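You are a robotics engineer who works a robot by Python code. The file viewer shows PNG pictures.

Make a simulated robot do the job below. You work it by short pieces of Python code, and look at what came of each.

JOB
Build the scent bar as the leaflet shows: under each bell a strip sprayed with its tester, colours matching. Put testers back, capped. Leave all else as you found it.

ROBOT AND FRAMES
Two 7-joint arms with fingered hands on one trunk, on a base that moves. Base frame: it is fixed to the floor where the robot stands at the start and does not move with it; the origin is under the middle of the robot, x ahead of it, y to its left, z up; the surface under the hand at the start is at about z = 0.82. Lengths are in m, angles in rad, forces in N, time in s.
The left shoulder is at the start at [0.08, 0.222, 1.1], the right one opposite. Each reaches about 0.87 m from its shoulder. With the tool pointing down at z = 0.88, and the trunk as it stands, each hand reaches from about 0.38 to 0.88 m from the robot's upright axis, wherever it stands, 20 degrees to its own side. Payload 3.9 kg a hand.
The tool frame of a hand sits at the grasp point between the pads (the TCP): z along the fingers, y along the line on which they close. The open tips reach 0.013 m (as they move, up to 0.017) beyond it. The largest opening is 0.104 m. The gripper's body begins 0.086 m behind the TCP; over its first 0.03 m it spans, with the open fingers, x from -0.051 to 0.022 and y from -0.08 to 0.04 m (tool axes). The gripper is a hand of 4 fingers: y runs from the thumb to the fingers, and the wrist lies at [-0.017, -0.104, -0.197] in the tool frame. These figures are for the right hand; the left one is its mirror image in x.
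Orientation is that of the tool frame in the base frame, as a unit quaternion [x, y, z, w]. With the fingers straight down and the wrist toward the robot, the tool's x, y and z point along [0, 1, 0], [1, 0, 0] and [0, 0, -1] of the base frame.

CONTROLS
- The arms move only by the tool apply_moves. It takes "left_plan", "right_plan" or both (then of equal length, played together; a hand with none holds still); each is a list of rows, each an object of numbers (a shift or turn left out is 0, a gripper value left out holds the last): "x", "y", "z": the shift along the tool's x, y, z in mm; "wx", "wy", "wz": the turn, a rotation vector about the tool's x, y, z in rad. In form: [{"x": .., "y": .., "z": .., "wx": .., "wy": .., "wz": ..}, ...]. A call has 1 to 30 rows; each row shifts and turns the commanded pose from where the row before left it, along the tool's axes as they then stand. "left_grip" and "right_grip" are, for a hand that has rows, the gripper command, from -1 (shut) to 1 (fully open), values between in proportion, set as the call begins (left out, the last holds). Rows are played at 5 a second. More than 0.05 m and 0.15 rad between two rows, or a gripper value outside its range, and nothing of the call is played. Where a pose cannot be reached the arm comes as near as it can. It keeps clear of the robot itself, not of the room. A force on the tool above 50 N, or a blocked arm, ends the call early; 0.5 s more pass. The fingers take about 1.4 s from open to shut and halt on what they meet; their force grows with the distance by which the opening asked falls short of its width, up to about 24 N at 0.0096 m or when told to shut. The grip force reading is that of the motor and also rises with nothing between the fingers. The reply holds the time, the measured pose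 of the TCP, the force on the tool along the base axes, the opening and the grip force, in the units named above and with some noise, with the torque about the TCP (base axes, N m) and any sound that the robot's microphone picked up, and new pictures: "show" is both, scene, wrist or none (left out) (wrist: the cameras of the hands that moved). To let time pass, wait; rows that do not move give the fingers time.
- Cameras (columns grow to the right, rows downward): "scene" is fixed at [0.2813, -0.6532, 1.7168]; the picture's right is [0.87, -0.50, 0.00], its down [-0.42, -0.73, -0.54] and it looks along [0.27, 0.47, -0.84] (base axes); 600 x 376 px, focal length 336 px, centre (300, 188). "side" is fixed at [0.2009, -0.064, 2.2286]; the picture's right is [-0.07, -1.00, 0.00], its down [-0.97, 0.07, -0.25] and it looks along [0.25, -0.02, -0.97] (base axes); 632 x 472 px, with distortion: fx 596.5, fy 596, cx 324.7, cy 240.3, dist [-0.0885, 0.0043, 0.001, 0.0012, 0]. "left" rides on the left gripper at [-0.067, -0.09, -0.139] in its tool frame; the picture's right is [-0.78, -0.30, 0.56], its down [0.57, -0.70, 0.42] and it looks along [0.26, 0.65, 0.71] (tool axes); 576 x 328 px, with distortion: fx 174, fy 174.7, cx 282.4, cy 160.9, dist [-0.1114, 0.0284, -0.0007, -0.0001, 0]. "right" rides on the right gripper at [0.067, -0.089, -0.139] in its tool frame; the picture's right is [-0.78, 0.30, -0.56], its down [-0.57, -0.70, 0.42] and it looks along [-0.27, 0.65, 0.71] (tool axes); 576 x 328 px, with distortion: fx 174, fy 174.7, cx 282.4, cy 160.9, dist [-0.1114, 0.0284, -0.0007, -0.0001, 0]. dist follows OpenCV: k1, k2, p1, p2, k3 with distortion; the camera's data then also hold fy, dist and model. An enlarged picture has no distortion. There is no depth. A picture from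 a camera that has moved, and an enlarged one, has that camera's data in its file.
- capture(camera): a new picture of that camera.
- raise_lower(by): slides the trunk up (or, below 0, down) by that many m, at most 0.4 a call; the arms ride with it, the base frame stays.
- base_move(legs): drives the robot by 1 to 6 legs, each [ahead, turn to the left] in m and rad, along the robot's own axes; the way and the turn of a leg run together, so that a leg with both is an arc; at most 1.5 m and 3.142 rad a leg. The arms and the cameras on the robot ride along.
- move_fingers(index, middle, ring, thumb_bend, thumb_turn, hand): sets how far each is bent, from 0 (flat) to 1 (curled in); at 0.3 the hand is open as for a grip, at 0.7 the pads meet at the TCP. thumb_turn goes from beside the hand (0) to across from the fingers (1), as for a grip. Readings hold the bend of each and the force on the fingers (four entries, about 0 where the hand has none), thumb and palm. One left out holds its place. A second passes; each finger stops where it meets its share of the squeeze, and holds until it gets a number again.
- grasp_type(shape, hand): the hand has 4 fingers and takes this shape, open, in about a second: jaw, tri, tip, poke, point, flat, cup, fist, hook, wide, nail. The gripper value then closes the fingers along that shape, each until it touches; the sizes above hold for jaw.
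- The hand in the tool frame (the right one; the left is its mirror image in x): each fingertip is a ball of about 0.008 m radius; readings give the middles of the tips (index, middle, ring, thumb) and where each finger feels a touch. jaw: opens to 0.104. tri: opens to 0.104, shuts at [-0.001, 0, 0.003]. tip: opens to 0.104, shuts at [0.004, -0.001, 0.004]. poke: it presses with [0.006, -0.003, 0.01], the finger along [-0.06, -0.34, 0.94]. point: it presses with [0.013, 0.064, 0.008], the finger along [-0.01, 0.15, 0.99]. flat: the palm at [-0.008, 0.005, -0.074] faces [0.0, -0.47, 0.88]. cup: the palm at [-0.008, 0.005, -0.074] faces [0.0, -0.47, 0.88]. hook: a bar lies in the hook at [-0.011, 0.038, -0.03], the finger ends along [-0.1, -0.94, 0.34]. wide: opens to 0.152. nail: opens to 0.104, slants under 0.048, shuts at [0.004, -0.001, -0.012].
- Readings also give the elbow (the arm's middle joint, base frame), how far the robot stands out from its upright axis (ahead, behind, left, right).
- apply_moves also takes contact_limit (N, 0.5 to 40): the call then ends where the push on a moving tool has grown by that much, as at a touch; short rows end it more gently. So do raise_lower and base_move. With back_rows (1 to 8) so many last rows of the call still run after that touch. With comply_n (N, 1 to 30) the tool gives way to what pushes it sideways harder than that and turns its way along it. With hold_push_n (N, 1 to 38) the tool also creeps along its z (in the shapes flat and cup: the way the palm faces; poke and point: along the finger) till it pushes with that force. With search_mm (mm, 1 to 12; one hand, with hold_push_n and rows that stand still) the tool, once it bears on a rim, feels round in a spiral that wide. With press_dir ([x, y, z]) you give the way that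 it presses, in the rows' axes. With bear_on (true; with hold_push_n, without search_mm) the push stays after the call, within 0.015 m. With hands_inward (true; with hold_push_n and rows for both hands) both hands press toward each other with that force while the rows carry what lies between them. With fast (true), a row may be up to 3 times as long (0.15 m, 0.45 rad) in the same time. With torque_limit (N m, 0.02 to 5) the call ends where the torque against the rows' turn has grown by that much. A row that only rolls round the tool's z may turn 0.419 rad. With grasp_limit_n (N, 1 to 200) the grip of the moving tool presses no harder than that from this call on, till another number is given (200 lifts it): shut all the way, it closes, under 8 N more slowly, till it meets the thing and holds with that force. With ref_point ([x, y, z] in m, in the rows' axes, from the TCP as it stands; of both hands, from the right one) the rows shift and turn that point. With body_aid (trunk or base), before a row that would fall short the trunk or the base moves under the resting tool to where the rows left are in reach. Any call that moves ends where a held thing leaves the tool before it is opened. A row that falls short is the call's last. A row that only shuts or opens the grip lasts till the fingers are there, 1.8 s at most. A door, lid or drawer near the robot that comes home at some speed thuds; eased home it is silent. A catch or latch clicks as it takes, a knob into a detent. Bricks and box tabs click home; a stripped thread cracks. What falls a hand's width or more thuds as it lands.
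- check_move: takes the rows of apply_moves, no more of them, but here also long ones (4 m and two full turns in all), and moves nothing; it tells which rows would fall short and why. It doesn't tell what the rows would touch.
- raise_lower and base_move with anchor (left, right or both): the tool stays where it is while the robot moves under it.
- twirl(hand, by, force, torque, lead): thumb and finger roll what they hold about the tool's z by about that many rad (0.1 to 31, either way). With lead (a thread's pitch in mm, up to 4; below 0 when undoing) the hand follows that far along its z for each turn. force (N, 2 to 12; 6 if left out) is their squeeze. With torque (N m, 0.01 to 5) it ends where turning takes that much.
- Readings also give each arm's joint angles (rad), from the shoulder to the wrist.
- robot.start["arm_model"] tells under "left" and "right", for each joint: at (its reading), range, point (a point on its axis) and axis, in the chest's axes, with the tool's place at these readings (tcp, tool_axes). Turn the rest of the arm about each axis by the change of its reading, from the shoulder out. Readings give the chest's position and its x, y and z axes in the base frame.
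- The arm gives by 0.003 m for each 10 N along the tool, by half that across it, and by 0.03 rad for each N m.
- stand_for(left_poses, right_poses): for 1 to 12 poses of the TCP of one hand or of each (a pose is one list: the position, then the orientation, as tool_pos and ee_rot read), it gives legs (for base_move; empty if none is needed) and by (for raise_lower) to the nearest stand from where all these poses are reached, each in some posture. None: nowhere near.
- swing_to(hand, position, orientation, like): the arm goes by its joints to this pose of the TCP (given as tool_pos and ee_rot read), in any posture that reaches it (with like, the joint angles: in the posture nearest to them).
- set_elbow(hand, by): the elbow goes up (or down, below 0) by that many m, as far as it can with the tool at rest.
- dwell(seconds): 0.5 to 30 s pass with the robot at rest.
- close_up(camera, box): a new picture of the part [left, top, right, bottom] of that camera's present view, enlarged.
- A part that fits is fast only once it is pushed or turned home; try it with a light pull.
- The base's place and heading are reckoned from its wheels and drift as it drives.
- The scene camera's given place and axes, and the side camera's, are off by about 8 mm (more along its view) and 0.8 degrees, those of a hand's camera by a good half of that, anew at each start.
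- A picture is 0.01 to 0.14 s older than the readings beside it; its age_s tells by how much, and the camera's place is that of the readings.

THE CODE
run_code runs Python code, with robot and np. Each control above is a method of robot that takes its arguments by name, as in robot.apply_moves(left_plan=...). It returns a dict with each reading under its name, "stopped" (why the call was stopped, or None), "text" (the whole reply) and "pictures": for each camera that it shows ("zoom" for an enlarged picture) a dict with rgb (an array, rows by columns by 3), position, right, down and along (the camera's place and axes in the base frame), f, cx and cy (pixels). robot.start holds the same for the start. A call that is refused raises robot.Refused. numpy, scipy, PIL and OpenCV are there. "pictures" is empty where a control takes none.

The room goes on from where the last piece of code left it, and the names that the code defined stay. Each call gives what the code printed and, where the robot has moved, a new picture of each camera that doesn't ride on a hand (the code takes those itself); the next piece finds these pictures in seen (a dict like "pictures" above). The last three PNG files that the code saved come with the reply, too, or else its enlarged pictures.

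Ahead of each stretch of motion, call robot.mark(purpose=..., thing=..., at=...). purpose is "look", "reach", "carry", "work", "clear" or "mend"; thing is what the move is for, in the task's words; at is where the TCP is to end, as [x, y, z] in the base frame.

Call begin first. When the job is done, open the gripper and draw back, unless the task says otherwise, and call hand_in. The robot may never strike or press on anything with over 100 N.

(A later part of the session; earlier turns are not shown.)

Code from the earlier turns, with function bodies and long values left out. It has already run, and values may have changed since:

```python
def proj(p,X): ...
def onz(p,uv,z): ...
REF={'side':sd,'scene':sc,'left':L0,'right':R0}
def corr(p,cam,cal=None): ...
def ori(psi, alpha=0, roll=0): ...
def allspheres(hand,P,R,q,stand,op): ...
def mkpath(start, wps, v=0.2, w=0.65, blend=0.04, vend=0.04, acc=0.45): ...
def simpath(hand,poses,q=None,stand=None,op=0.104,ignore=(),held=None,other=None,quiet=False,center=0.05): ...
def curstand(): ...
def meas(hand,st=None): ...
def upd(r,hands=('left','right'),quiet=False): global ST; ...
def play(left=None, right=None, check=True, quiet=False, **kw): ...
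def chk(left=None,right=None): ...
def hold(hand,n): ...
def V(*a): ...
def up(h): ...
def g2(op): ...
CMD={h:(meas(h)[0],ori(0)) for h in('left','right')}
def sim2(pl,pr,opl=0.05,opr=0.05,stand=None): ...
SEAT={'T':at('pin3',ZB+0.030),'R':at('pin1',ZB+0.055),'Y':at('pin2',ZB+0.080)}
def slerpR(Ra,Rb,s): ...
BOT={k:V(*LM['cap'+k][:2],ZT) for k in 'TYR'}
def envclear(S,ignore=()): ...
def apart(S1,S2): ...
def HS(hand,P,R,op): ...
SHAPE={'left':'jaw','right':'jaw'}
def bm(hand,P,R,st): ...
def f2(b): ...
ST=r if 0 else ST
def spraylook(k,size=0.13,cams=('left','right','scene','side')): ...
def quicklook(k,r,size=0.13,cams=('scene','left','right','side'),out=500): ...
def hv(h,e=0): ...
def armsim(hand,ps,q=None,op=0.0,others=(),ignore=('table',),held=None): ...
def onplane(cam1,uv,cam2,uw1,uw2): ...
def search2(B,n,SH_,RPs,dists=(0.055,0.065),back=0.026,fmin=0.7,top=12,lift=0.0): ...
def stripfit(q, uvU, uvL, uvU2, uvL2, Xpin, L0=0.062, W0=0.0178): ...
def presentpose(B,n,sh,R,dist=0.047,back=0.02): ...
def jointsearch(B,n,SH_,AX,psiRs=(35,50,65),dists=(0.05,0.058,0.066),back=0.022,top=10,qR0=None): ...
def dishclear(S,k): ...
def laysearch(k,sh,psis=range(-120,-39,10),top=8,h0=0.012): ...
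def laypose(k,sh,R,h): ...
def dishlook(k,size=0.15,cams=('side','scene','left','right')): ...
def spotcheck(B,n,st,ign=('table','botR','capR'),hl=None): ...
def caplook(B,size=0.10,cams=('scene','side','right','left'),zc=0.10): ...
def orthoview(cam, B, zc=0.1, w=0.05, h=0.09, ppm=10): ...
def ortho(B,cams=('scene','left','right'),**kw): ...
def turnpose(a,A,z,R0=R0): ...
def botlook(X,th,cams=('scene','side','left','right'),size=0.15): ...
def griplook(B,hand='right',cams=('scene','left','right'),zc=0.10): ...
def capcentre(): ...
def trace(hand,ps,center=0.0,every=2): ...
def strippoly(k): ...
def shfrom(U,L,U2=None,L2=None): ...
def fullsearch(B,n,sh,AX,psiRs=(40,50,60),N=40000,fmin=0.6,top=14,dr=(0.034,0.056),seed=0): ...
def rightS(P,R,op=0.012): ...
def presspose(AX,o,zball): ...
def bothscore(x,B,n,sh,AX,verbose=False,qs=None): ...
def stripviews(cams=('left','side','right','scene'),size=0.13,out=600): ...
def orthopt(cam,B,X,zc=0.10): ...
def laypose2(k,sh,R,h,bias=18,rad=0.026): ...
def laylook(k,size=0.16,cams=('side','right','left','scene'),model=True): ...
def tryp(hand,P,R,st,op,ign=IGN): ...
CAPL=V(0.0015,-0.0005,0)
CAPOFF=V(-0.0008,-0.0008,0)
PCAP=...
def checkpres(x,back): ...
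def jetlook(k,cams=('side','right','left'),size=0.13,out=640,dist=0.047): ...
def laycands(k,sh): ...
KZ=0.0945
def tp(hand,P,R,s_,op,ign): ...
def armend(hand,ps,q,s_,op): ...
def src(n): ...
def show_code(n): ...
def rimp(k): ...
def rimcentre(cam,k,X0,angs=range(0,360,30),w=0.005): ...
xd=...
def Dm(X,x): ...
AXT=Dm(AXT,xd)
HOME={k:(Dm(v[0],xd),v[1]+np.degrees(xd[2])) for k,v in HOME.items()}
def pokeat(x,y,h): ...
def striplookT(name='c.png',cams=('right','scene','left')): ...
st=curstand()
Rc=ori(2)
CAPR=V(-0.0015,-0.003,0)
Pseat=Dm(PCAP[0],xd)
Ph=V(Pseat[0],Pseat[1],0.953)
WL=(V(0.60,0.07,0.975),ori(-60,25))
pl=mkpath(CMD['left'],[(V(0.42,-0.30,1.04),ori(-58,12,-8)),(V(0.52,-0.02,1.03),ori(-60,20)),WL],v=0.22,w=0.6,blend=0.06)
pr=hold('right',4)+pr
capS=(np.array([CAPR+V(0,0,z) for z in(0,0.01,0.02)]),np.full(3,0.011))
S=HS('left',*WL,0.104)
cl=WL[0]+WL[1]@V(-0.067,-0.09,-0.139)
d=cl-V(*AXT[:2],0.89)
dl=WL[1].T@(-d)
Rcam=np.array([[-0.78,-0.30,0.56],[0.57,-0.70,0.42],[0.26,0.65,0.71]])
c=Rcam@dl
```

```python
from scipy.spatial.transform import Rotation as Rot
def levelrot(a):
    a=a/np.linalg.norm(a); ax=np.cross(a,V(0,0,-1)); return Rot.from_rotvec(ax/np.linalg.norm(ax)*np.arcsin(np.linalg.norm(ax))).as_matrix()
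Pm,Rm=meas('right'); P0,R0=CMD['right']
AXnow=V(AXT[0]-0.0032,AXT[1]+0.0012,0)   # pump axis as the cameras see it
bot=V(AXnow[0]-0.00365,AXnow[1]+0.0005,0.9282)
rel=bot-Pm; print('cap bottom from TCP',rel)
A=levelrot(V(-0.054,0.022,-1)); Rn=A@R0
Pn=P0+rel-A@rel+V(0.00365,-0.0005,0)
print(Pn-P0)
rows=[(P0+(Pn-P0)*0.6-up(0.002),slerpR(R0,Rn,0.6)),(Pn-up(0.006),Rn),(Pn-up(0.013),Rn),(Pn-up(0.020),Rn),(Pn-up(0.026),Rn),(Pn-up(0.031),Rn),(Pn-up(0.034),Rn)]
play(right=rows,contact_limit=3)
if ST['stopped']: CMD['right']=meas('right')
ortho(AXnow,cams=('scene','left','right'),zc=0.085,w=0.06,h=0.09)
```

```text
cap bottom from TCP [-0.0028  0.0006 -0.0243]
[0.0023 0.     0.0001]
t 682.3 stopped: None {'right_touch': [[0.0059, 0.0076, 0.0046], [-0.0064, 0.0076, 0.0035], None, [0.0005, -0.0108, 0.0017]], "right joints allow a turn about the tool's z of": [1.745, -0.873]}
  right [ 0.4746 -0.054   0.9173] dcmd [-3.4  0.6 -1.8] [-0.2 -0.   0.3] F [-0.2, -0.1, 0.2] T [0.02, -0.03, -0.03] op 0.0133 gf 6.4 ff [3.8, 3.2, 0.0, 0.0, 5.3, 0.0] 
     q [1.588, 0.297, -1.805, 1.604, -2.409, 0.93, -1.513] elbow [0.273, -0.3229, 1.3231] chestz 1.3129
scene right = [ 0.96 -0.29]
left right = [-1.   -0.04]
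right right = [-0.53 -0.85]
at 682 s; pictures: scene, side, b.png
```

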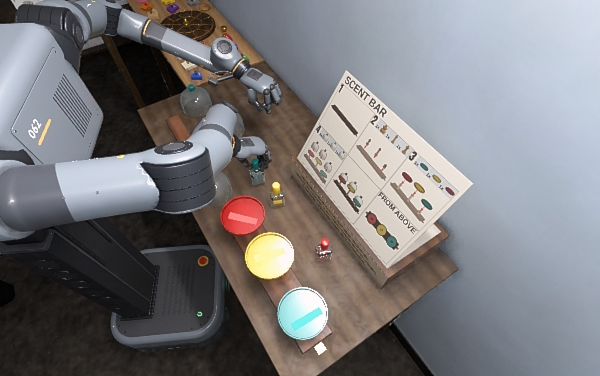

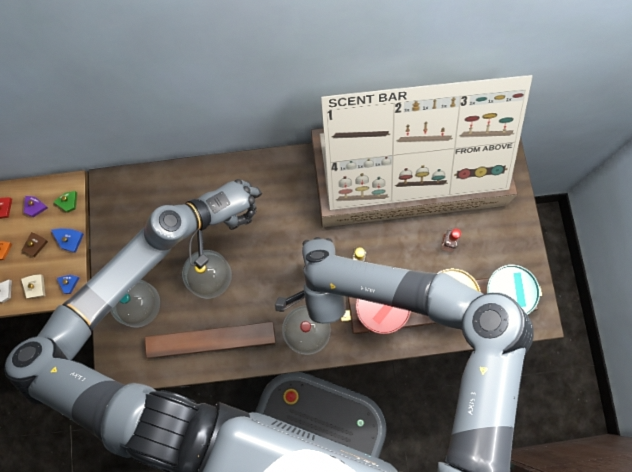

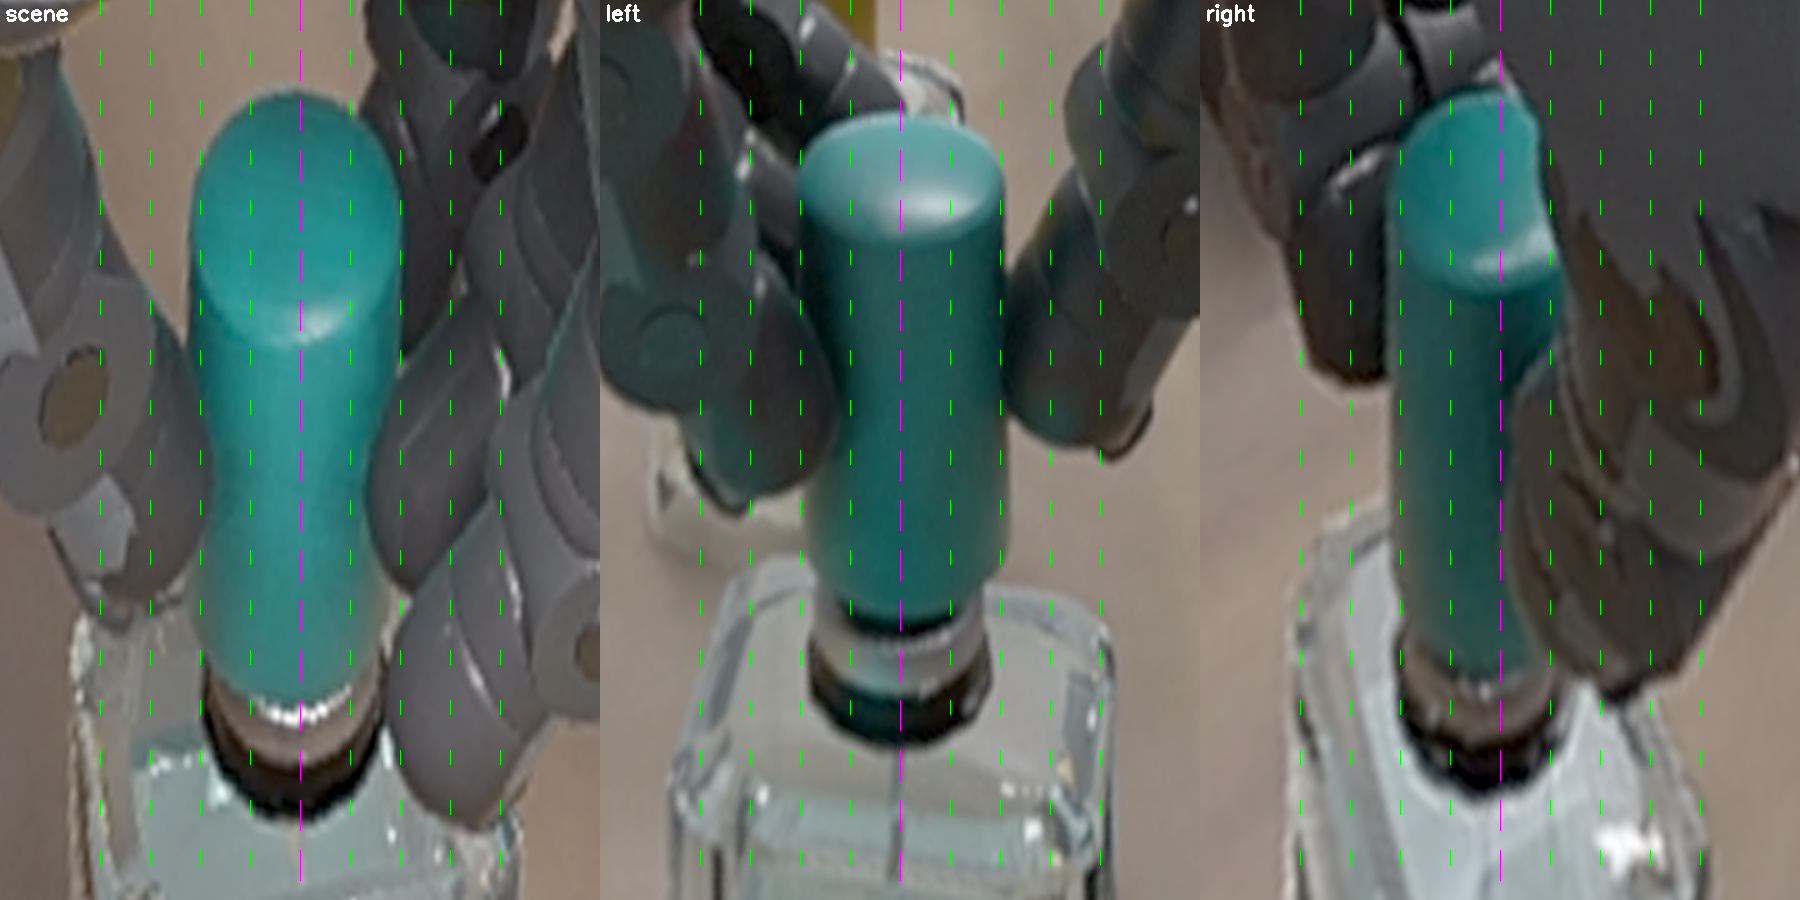

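```python
ortho(AXnow,cams=('scene','left','right'),zc=0.070,w=0.030,h=0.040,ppm=20)
```

```text
scene right = [ 0.96 -0.29]
left right = [-1.   -0.04]
right right = [-0.53 -0.85]
at 682 s; pictures: b.png
```

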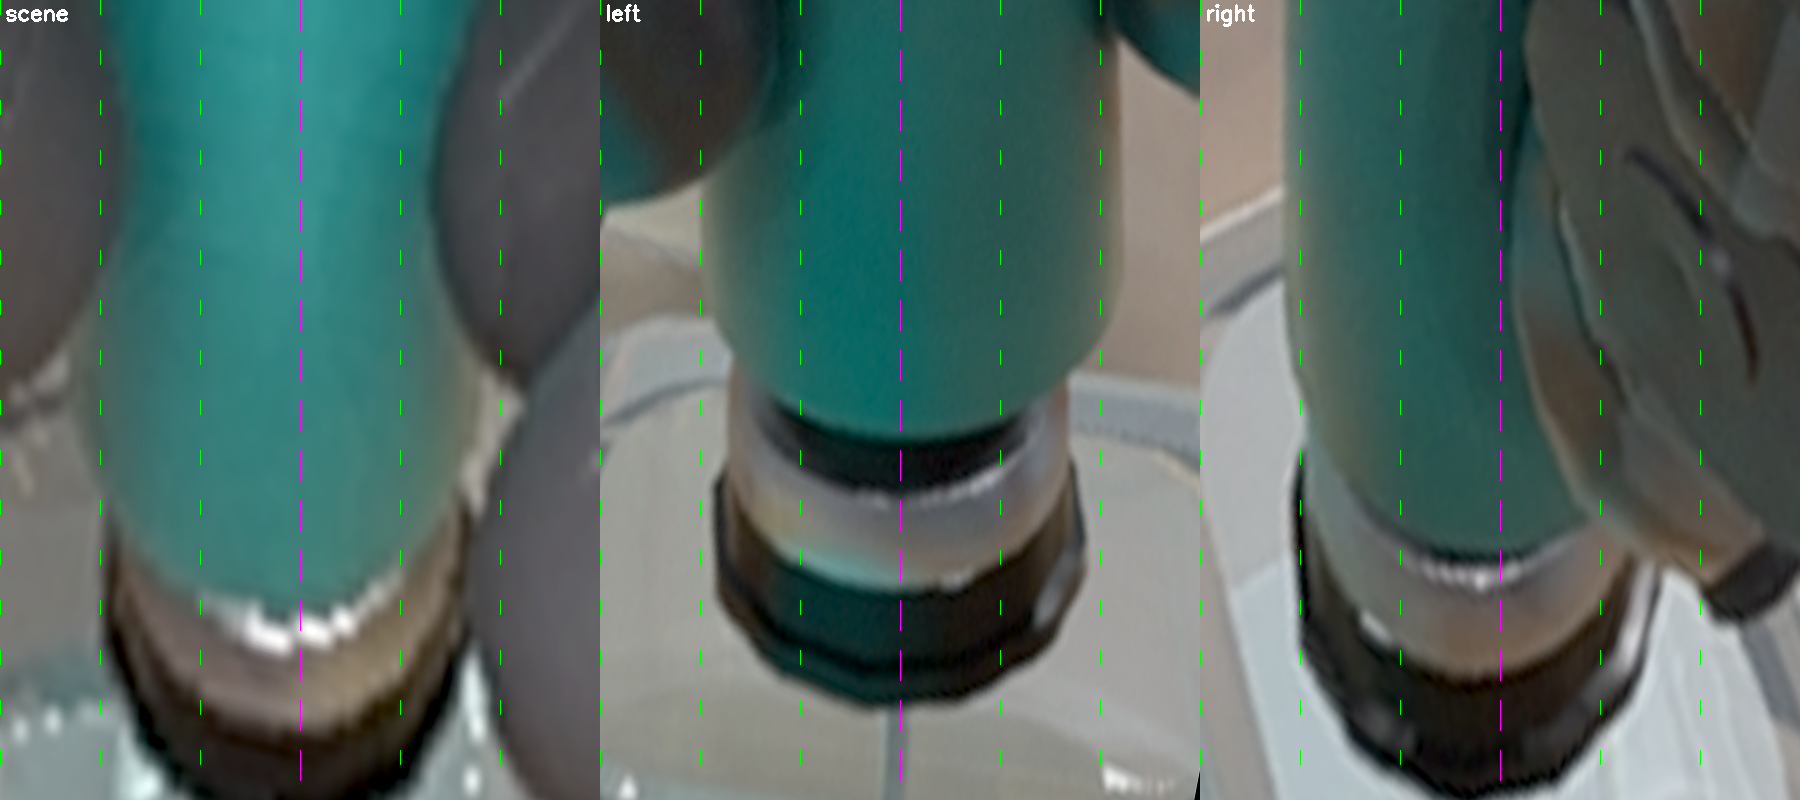

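```python
P0,R0=CMD['right']; Pn=P0+V(0.00066,0.00053,0)
play(right=[(Pn-up(0.001),R0),(Pn-up(0.003),R0)])
ortho(AXnow,cams=('scene','left','right'),zc=0.070,w=0.030,h=0.040,ppm=20)
```

```text
t 683.1 stopped: None {'right_touch': [[0.0058, 0.0083, 0.0042], [-0.0068, 0.0073, 0.0046], None, [0.0008, -0.0109, 0.0018]], "right joints allow a turn about the tool's z of": [1.745, -0.873]}
  right [ 0.4748 -0.0527  0.9152] dcmd [-3.9  1.4 -0.9] [-0.2  0.2  0.3] F [-0.9, 0.4, 0.0] T [0.0, -0.01, 0.01] op 0.0133 gf 6.5 ff [3.8, 3.3, 0.0, 0.0, 5.3, 0.1] 
     q [1.583, 0.29, -1.806, 1.593, -2.412, 0.929, -1.511] elbow [0.2729, -0.3245, 1.3196] chestz 1.3129
scene right = [ 0.96 -0.29]
left right = [-1.   -0.04]
right right = [-0.52 -0.85]
at 683 s; pictures: scene, side, b.png
```

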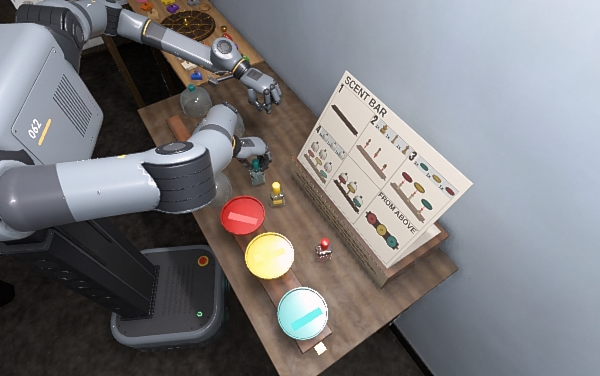

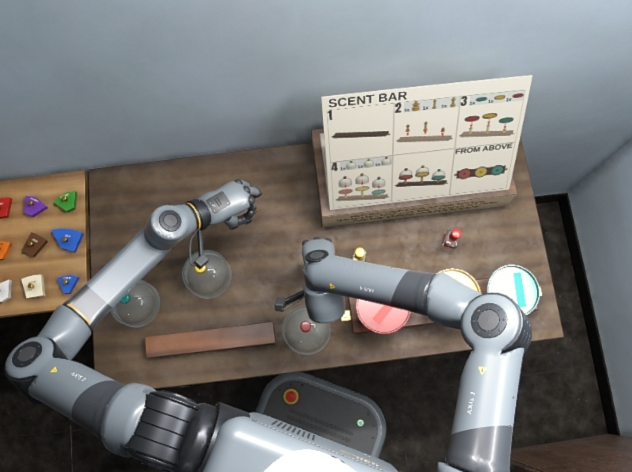

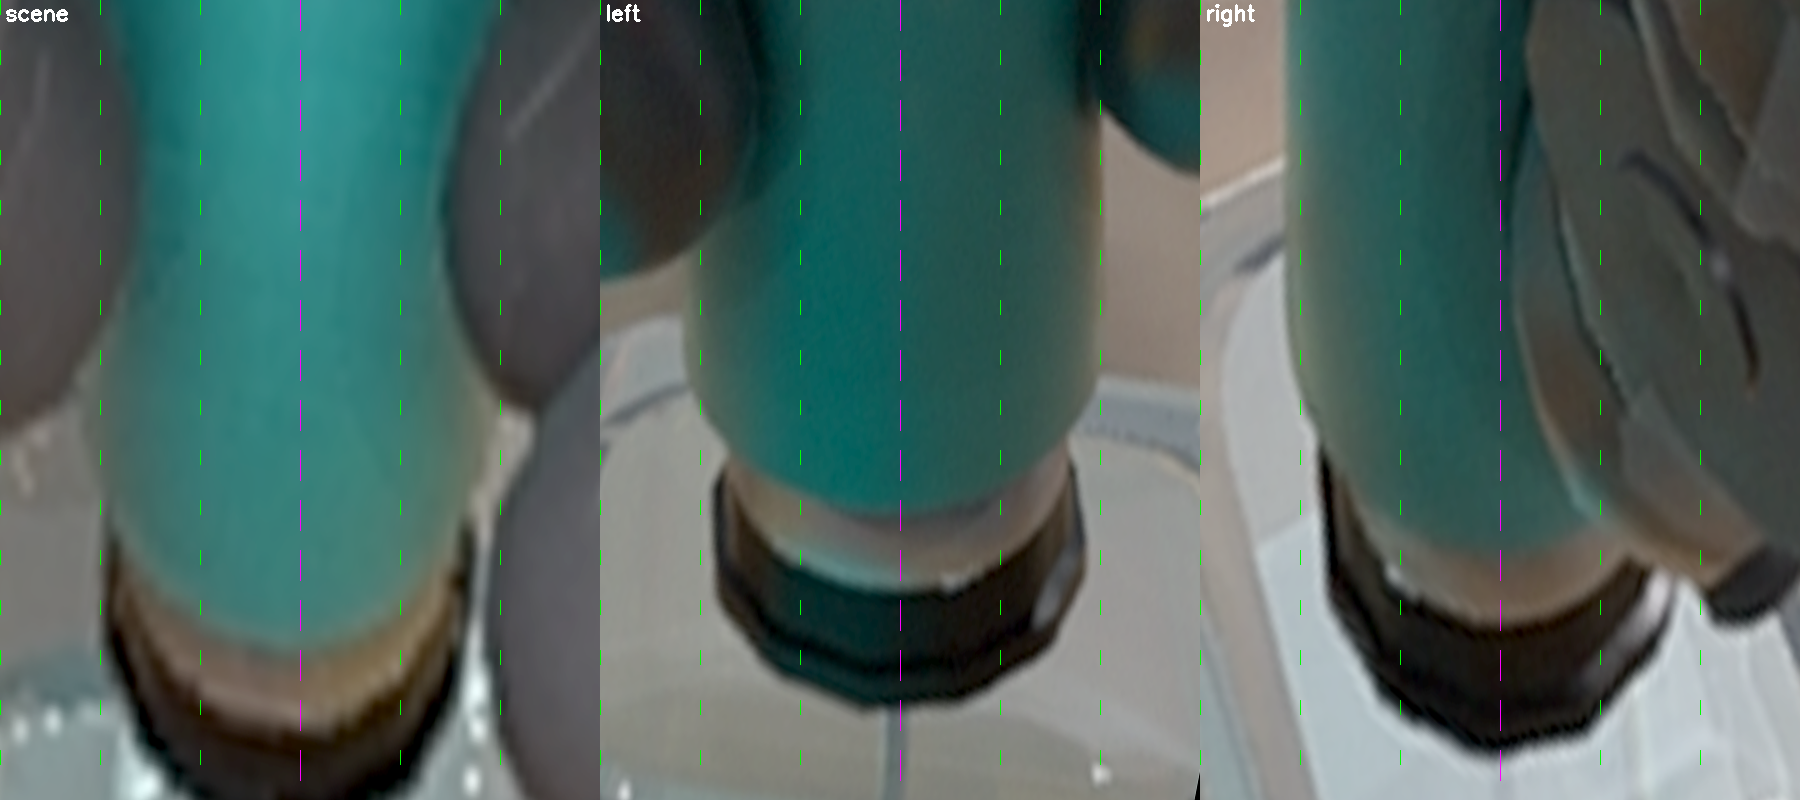

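```python
robot.mark(purpose='work',thing='teal cap',at=[0.4748,-0.053,0.905])
P0,R0=CMD['right']; Pn=P0+V(-0.0002,-0.0002,0)
play(right=[(Pn-up(h),R0) for h in(0.0015,0.003,0.0045,0.006)],contact_limit=3)
if ST['stopped']: CMD['right']=meas('right')
print(ST.get('sound'),[l for l in ST['text'].split('\n') if 'sound' in l.lower() or 'hear' in l.lower()])
ortho(AXnow,cams=('scene','left','right'),zc=0.085,w=0.06,h=0.09)
```

```text
t 684.4 stopped: stopped in row 4 (right hand): the force on the tool changed by as much as was asked; the commanded pose now lies on the row's line, as far along as the tool got {'right_touch': [[0.0049, 0.008, 0.0039], [-0.0069, 0.0068, 0.004], None, [-0.0001, -0.0121, 0.0022]], "right joints allow a turn about the tool's z of": [1.745, -0.873], 'stopped in row 4 (right hand)': "the force on the tool changed by as much as was asked; the commanded pose now lies on the row's line, as far along as the tool got"}
  right [ 0.4738 -0.0526  0.9136] dcmd [-4.7  1.7  3.5] [-0.2  0.1  0.2] F [-0.6, 0.2, 1.7] T [0.03, -0.04, 0.0] op 0.0132 gf 8.6 ff [4.6, 3.9, 0.0, 0.0, 6.3, 0.1] 
     q [1.58, 0.288, -1.81, 1.592, -2.419, 0.929, -1.508] elbow [0.2712, -0.3229, 1.3177] chestz 1.3129
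None []
scene right = [ 0.96 -0.29]
left right = [-1.   -0.04]
right right = [-0.53 -0.85]
at 684 s; pictures: scene, side, b.png
```

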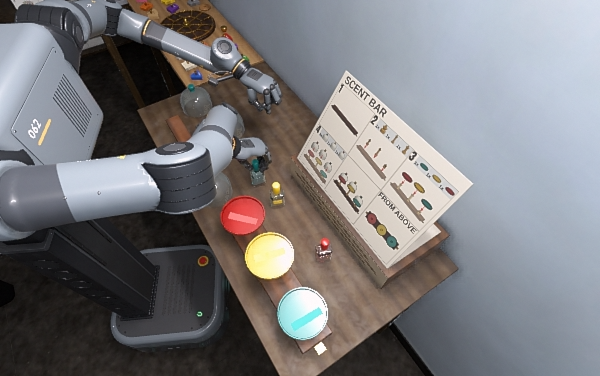

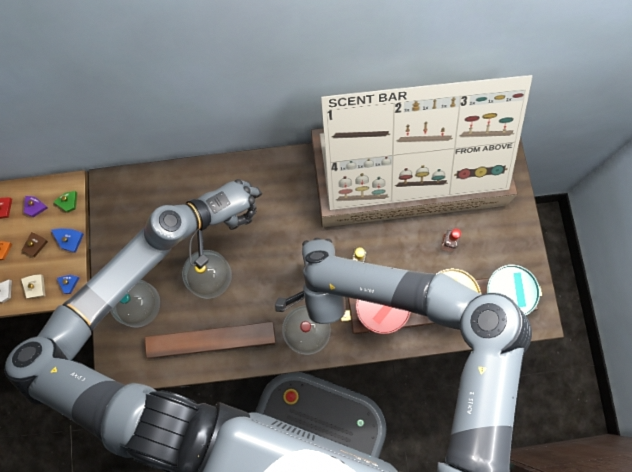

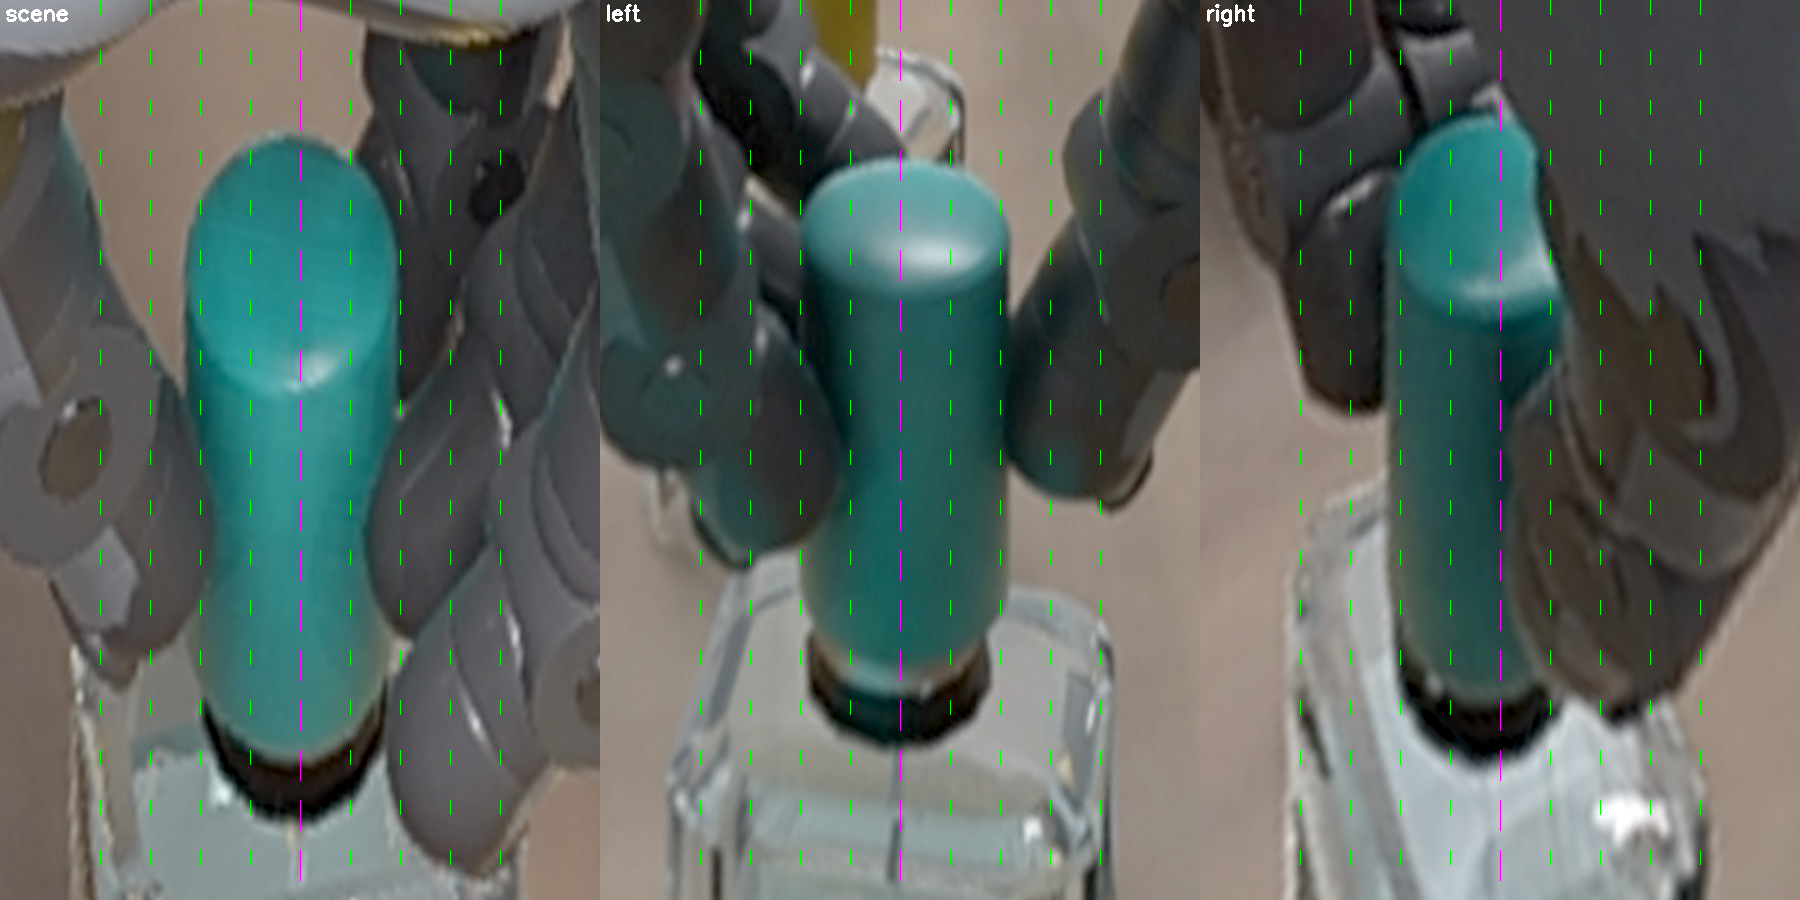

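```python
P0,R0=CMD['right']; Pn=P0+V(0.0004,0,0)
play(right=[(Pn,R0)]*2+[(Pn-up(h),R0) for h in(0.0015,0.003,0.0045,0.006,0.0075,0.009,0.0105,0.012)],contact_limit=9,grasp_limit_n=10,right_grip=-1)
if ST['stopped']: CMD['right']=meas('right')
print(ST['text'][:300]); print({k:v for k,v in ST.items() if 'sound' in k or 'hear' in k})
ortho(AXnow,cams=('scene','left','right'),zc=0.085,w=0.06,h=0.09)
```

```text
t 686.8 stopped: None {'right_touch': [[0.0055, 0.009, 0.0042], [-0.0066, 0.0075, 0.0041], None, [-0.0002, -0.0123, 0.0034]], "right joints allow a turn about the tool's z of": [1.745, -0.873], 'heard': 'snap'}
  right [ 0.4763 -0.0529  0.905 ] dcmd [ 2.1 -0.3  3.4] [ 0.2 -0.2  0.1] F [-0.8, -0.6, 7.7] T [0.03, 0.01, -0.01] op 0.0124 gf 9.8 ff [6.0, 5.3, 0.0, 0.0, 9.5, 0.0] 
     q [1.562, 0.272, -1.817, 1.567, -2.433, 0.918, -1.503] elbow [0.2737, -0.3208, 1.3111] chestz 1.3125
t: 686.8
left_tool_pos: [0.5964, 0.0714, 0.9705]
left_ee_rot: [0.943, 0.257, 0.057, 0.206]
left_ft_force: [0.1, 0.1, 0.0]
left_torque: [0.03, 0.02, 0.03]
left_opening: 0.0
left_gripper_force: 0.0
left_shape: poke
left_bend: [0.75, 0.93, 0.95, 1.0, 0.84]
left_finger forces: [0.1, 0.0, 0.0, 0.0, 0.1, 
{'heard': 'snap'}
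scene right = [ 0.96 -0.29]
left right = [-1.   -0.04]
right right = [-0.52 -0.85]
at 687 s; pictures: scene, side, b.png
```

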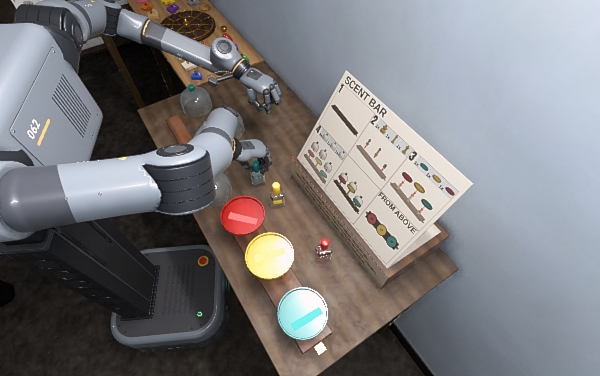

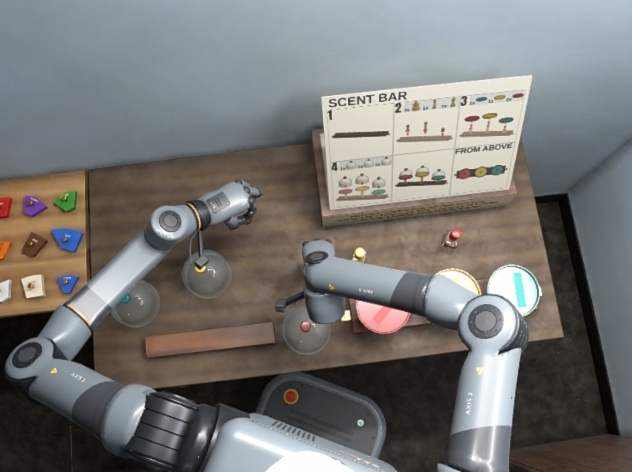

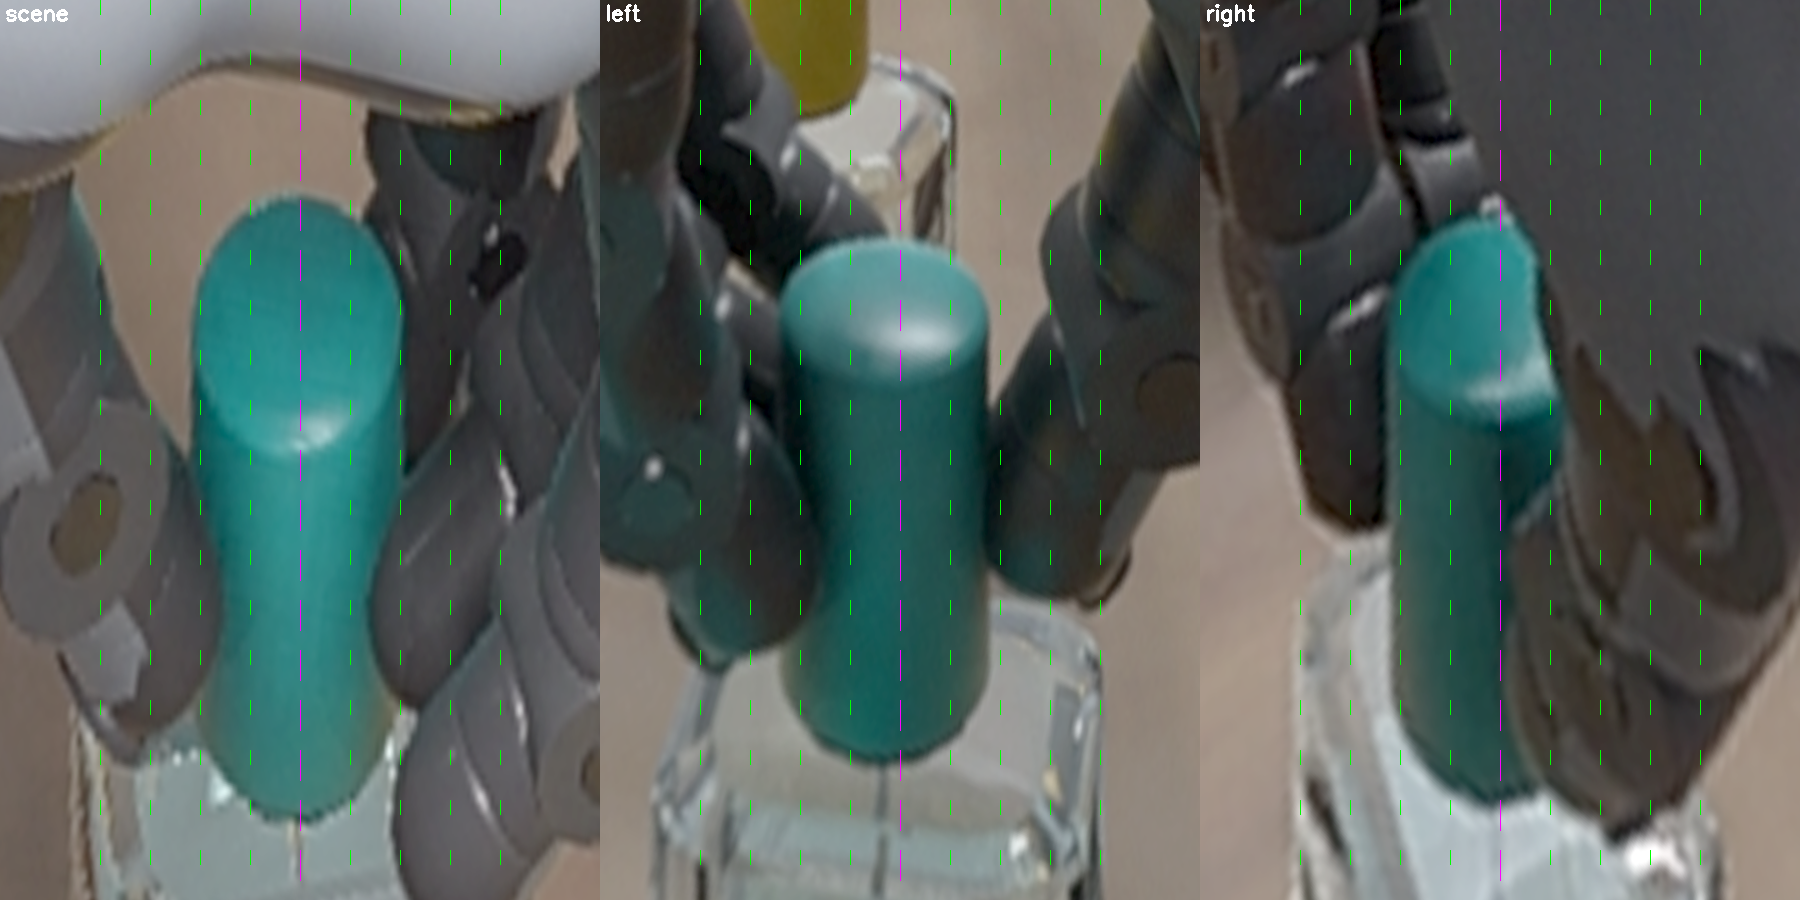

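```python
st=curstand(); SHAPE['left']='tri'
AXnow=V(AXnow[0]+0.0012,AXnow[1]-0.0003,0); print(AXnow)
Pm,Rm=meas('right'); CMD['right']=(CMD['right'][0],CMD['right'][1])
P0,R0=CMD['right']
RPK=(V(0.30,-0.72,1.0),ori(-35))
pr=mkpath((P0+up(0.003),R0),[(P0+up(0.055),R0),(V(0.485,-0.16,1.0),ori(-3)),(V(0.47,-0.40,1.02),ori(-15)),(V(0.41,-0.62,1.02),ori(-28)),RPK],v=0.24,w=0.6,blend=0.04)
pr=[(P0+up(0.003),R0)]*3+pr
RL0=ori(2); PL0=V(AXnow[0],AXnow[1],0.911)-RL0@CAPL
pl=mkpath(CMD['left'],[(V(0.53,0.02,0.995),ori(-22,10)),(PL0+up(0.055),RL0),(PL0+up(0.028),RL0)],v=0.14,w=0.6,blend=0.03)
pl=hold('left',9)+pl
print(len(pl),len(pr))
simpath('right',pr,op=0.045,ignore=('capT','botT')); simpath('left',pl+[(PL0,RL0)],op=0.05,ignore=('capT',)); sim2(pl,pr,0.08,0.045); chk(left=pl,right=pr)
for psi in(-70,-80,-90):
  for al in(0,20):
    for h in(0,0.05):
        P=SEAT['T']+up(0.016+KZ+h); R=ori(psi,al); b=bm('left',P,R,st)
        if b is None: print(psi,al,h,None); continue
        bR=bm('right',*RPK,st)
        print(psi,al,h,round(b[0],2),round(apart(allspheres('left',P,R,b[1],st,0.05),allspheres('right',*RPK,bR[1],st,0.045)),3))
```

```text
[ 0.4737 -0.0532  0.    ]
21 22
right rows 22 ikerr 0.011 margin 0.03 self 0.090 dq 0.76 elbowz 1.31 [] q [ 0.43  1.61 -0.8   1.35 -1.56  0.56 -2.97]
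left rows 22 ikerr 0.000 margin 0.12 self 0.141 dq 0.32 elbowz 1.16 [(19, 'botT', 21, 'hand')] q [ 0.54  0.93 -1.29  2.17  0.13 -1.56  1.87]
arms apart 0.102 at row 4
check: right hand would fall short: row 21 (row 21: joint 7 at its end (1 is at the shoulder); short by 0.024 m and 0.017 rad; another posture of the arm reaches the last pose; with body_aid the robot looks for a place from which the rows are in reach)
-70 0 0 0.3 0.13
-70 0 0.05 0.37 0.117
-70 20 0 0.41 0.142
-70 20 0.05 0.48 0.126
-80 0 0 0.3 0.127
-80 0 0.05 0.38 0.114
-80 20 0 0.45 0.144
-80 20 0.05 0.51 0.125
-90 0 0 0.28 0.125
-90 0 0.05 0.36 0.112
-90 20 0 0.47 0.146
-90 20 0.05 0.54 0.123
at 687 s; pictures: scene, side
```

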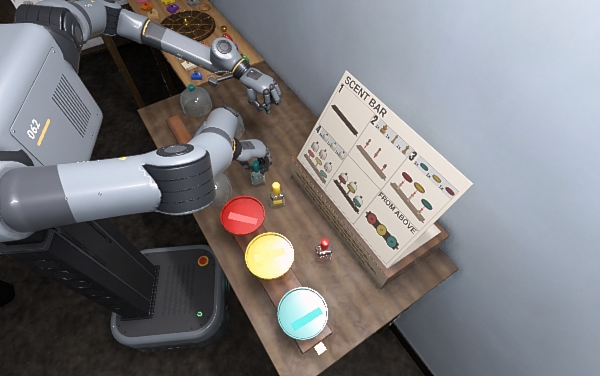

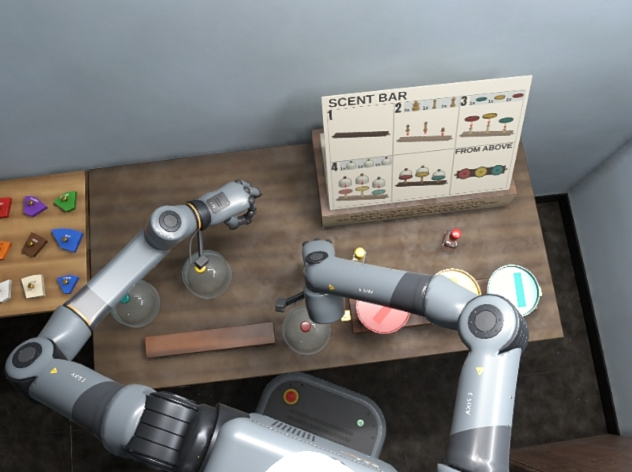

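```python
RPK=(V(0.30,-0.69,1.0),ori(-54))
pr=mkpath((P0+up(0.003),R0),[(P0+up(0.055),R0),(V(0.485,-0.16,1.0),ori(-5)),(V(0.47,-0.40,1.02),ori(-22)),(V(0.41,-0.59,1.02),ori(-40)),RPK],v=0.24,w=0.6,blend=0.04)
pr=[(P0+up(0.003),R0)]*3+pr
simpath('right',pr,op=0.045,ignore=('capT','botT')); sim2(pl,pr,0.08,0.045); chk(left=pl+[(PL0,RL0)],right=pr)
bR=bm('right',*RPK,st); P=SEAT['T']+up(0.016+KZ+0.05); R=ori(-80,15); b=bm('left',P,R,st); print(apart(allspheres('left',P,R,b[1],st,0.05),allspheres('right',*RPK,bR[1],st,0.045)))
```

```text
right rows 22 ikerr 0.000 margin 0.44 self 0.090 dq 0.13 elbowz 1.31 [] q [ 1.25  1.69 -1.73  1.53 -1.86  0.58 -2.2 ]
arms apart 0.101 at row 4
check: every row is in reach
0.07466860436750064
at 687 s; pictures: scene, side
```

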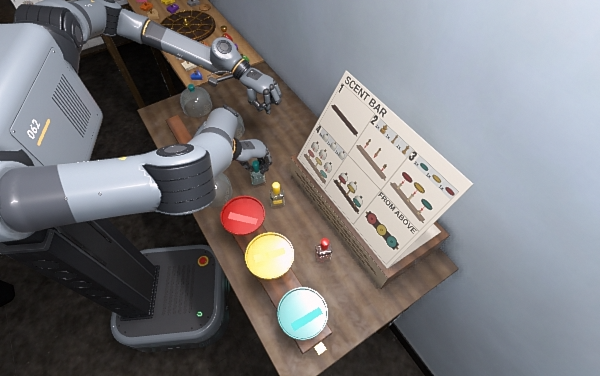

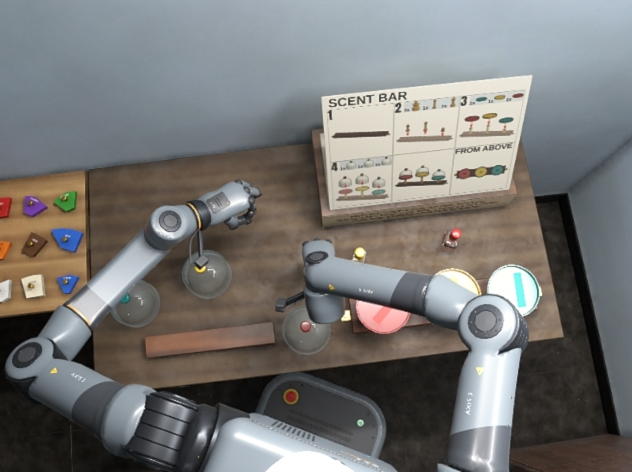

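```python
robot.mark(purpose='reach',thing='teal tester',at=PL0.round(4).tolist())
r=robot.grasp_type(shape='tri',hand='left'); upd(r,('left',),quiet=True)
play(left=pl,right=pr,left_grip=g2(0.044),right_grip=g2(0.045))
Pm,Rm=meas('left'); print(Pm+Rm@CAPL, AXnow, ST['left_fingertips'])
ortho(AXnow,cams=('scene','left','side'),zc=0.10,w=0.08,h=0.10,ppm=8)
```

```text
t 692.7 stopped: None {"left joints allow a turn about the tool's z of": [1.571, -1.047], "right joints allow a turn about the tool's z of": [2.443, 0.0]}
  left [ 0.4719 -0.0535  0.9327] dcmd [-2.3  1.2 -6.3] [0.3 0.2 0.4] F [0.1, 0.2, -0.1] T [0.0, 0.01, 0.01] op 0.044 gf 0.1 ff [0.0, 0.0, 0.0, 0.0, 0.0, 0.0] 
     q [0.634, 0.981, -1.339, 2.238, 0.208, -1.6, 1.925] elbow [0.3845, 0.3043, 1.1817] chestz 1.3141
  right [ 0.3006 -0.6904  0.9996] dcmd [ 0.6 -0.4 -0.4] [-0.2 -0.1  0.1] F [0.3, -0.6, 0.8] T [0.03, -0.02, 0.0] op 0.0444 gf 0.0 ff [0.1, 0.0, 0.0, 0.1, 0.0, 0.0] 
     q [1.527, 1.658, -2.065, 1.515, -1.831, 0.513, -2.164] elbow [-0.0354, -0.5167, 1.398] chestz 1.3141
[ 0.4713 -0.052   0.9327] [ 0.4737 -0.0532  0.    ] [[-0.0084, 0.0303, 0.0034], [0.0112, 0.0296, 0.0037], [0.0288, -0.007, -0.0543], [-0.0001, -0.0303, 0.0035]]
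scene right = [ 0.96 -0.3 ]
left right = [ 0.63 -0.78]
side right = [ 0.04 -1.  ]
at 693 s; pictures: scene, side, b.png
```

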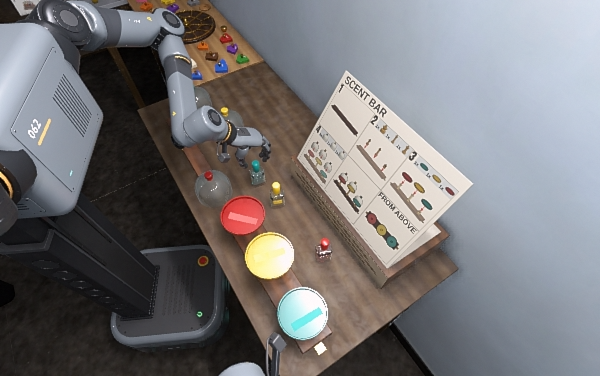

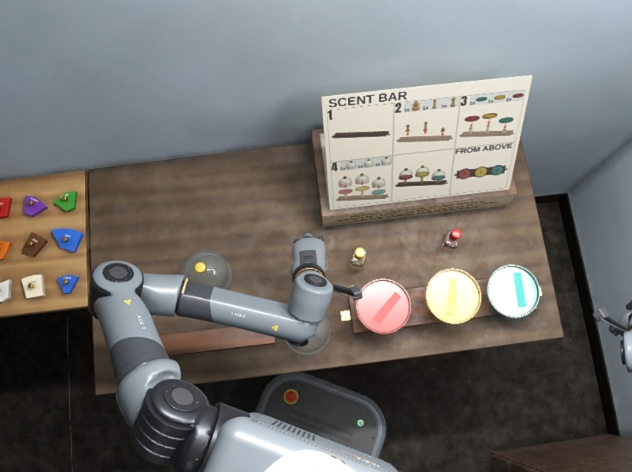

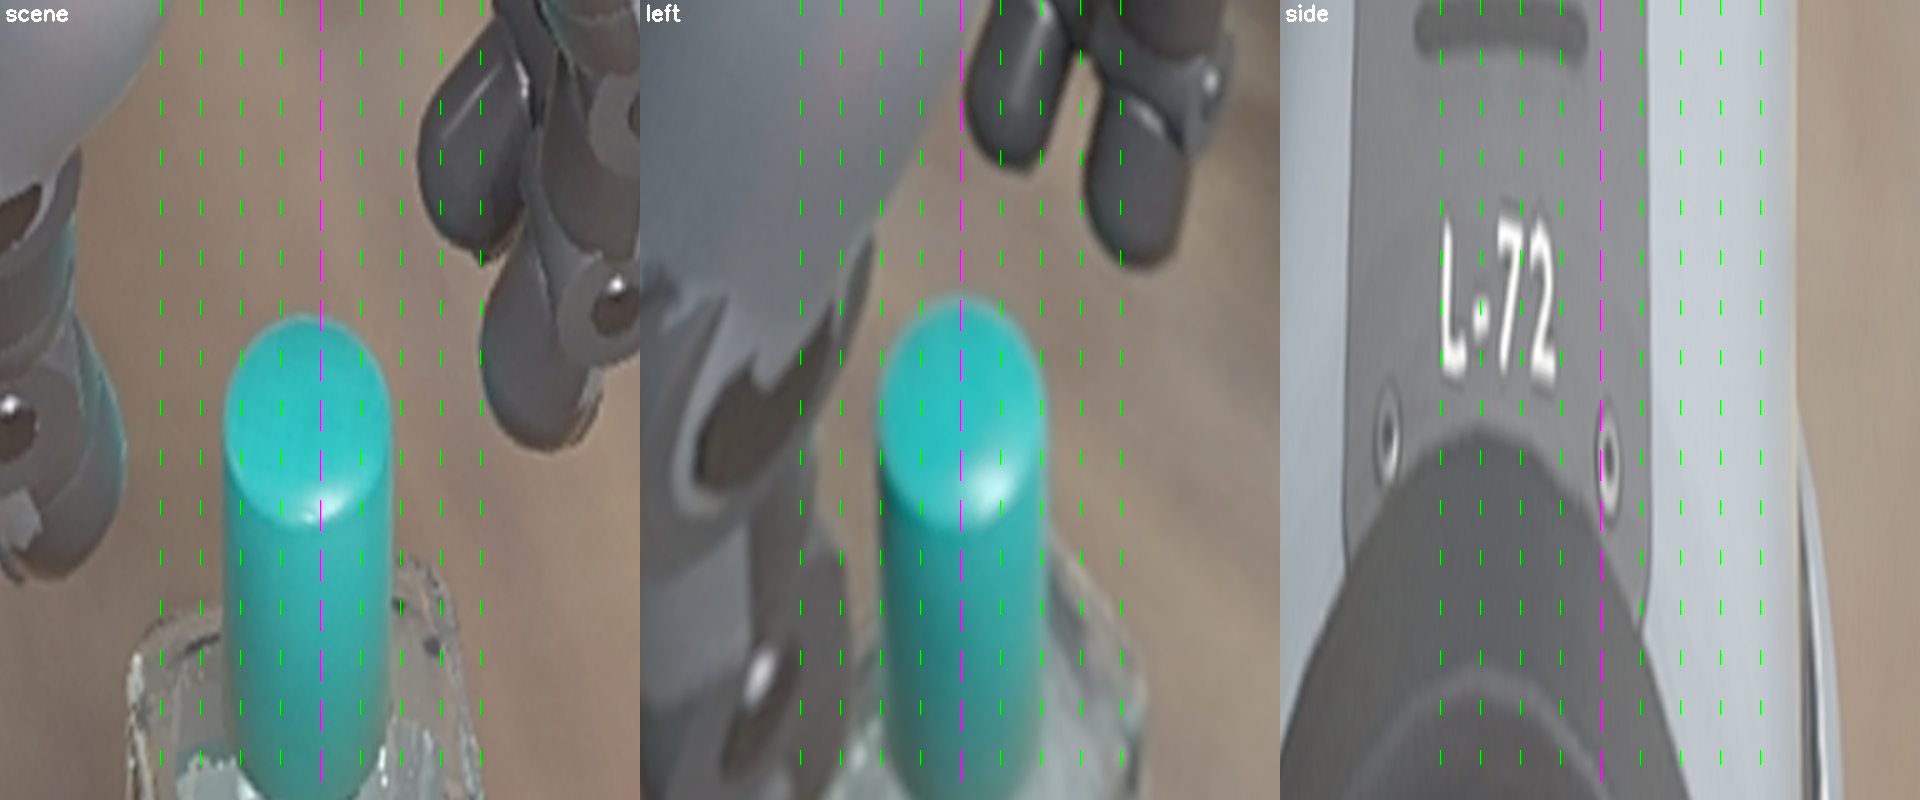

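```python
Pm,Rm=meas('left'); T=Pm+np.array(ST['left_fingertips'])@Rm.T
for cam,x0 in(('scene',320),('left',960)):
    for i in(0,1,3):
        o=orthopt(cam,AXnow,T[i]); print(cam,i,o,'px',round(x0+o[0]*8),round(400-o[1]*8))
print(onz(corr(REF['left'],'left'),proj(corr(REF['left'],'left'),V(*AXnow[:2],0.9187-0.002)),0.9182))
```

```text
scene 0 [29.63 12.37  1.  ] px 557 301
scene 1 [21.78 34.13  0.97] px 494 127
scene 3 [-30.68  -3.41   1.02] px 75 427
left 0 [20.68 29.99  0.87] px 1125 160
left 1 [ 6.13 39.59  0.8 ] px 1009 83
left 3 [-24.24 -31.45   1.28] px 766 652
[ 0.4728 -0.0539  0.9182]
at 693 s; pictures: none, as the robot has not moved
```

```python
P0,R0=CMD['left']; Pn=P0+V(0.0014,-0.0003,0); dz=meas('left')[0][2]-0.911
rows=[(Pn-up(dz*s),R0) for s in(0.3,0.65,0.9,1.0)]
play(left=rows)
play(left=hold('left',6),left_grip=-1,grasp_limit_n=10)
print(ST['left_fingertips'],ST.get('left_touch'))
ortho(AXnow,cams=('scene','left'),zc=0.07,w=0.08,h=0.14,ppm=6)
```

```text
t 693.8 stopped: None {"left joints allow a turn about the tool's z of": [1.745, -1.047]}
  left [ 0.4733 -0.0542  0.9127] dcmd [-2.3  0.8 -4.6] [0.2 0.2 0.4] F [-0.3, -0.2, -0.8] T [-0.04, 0.01, 0.02] op 0.044 gf 0.0 ff [0.0, 0.1, 0.0, 0.0, 0.1, 0.0] 
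     q [0.614, 0.958, -1.361, 2.18, 0.171, -1.559, 1.934] elbow [0.3814, 0.2994, 1.1695] chestz 1.3142
t 696.6 stopped: None {'left_mean force': [0.3, 0.02, 0.08], 'left_touch': [[-0.0049, 0.0074, 0.0049], [0.0082, 0.0071, 0.0039], None, [0.0015, -0.0104, 0.0026]], 'right_mean force': [-0.07, -0.06, 0.18], "left joints allow a turn about the tool's z of": [1.745, -1.047]}
  left [ 0.4734 -0.0541  0.9129] dcmd [-2.2  0.9 -4.4] [0.3 0.2 0.4] F [-0.3, -0.9, 0.0] T [-0.03, 0.02, -0.03] op 0.0116 gf 7.2 ff [4.6, 2.7, 0.0, 0.0, 6.8, 0.0] 
     q [0.614, 0.96, -1.361, 2.182, 0.171, -1.559, 1.934] elbow [0.3814, 0.2994, 1.1695] chestz 1.3141
[[-0.0079, 0.0124, 0.0041], [0.0106, 0.0126, 0.0041], [0.0296, -0.0067, -0.0645], [0.0002, -0.0177, 0.0029]] [[-0.0049, 0.0074, 0.0049], [0.0082, 0.0071, 0.0039], None, [0.0015, -0.0104, 0.0026]]
scene right = [ 0.96 -0.3 ]
left right = [ 0.63 -0.78]
at 697 s; pictures: scene, side, b.png
```

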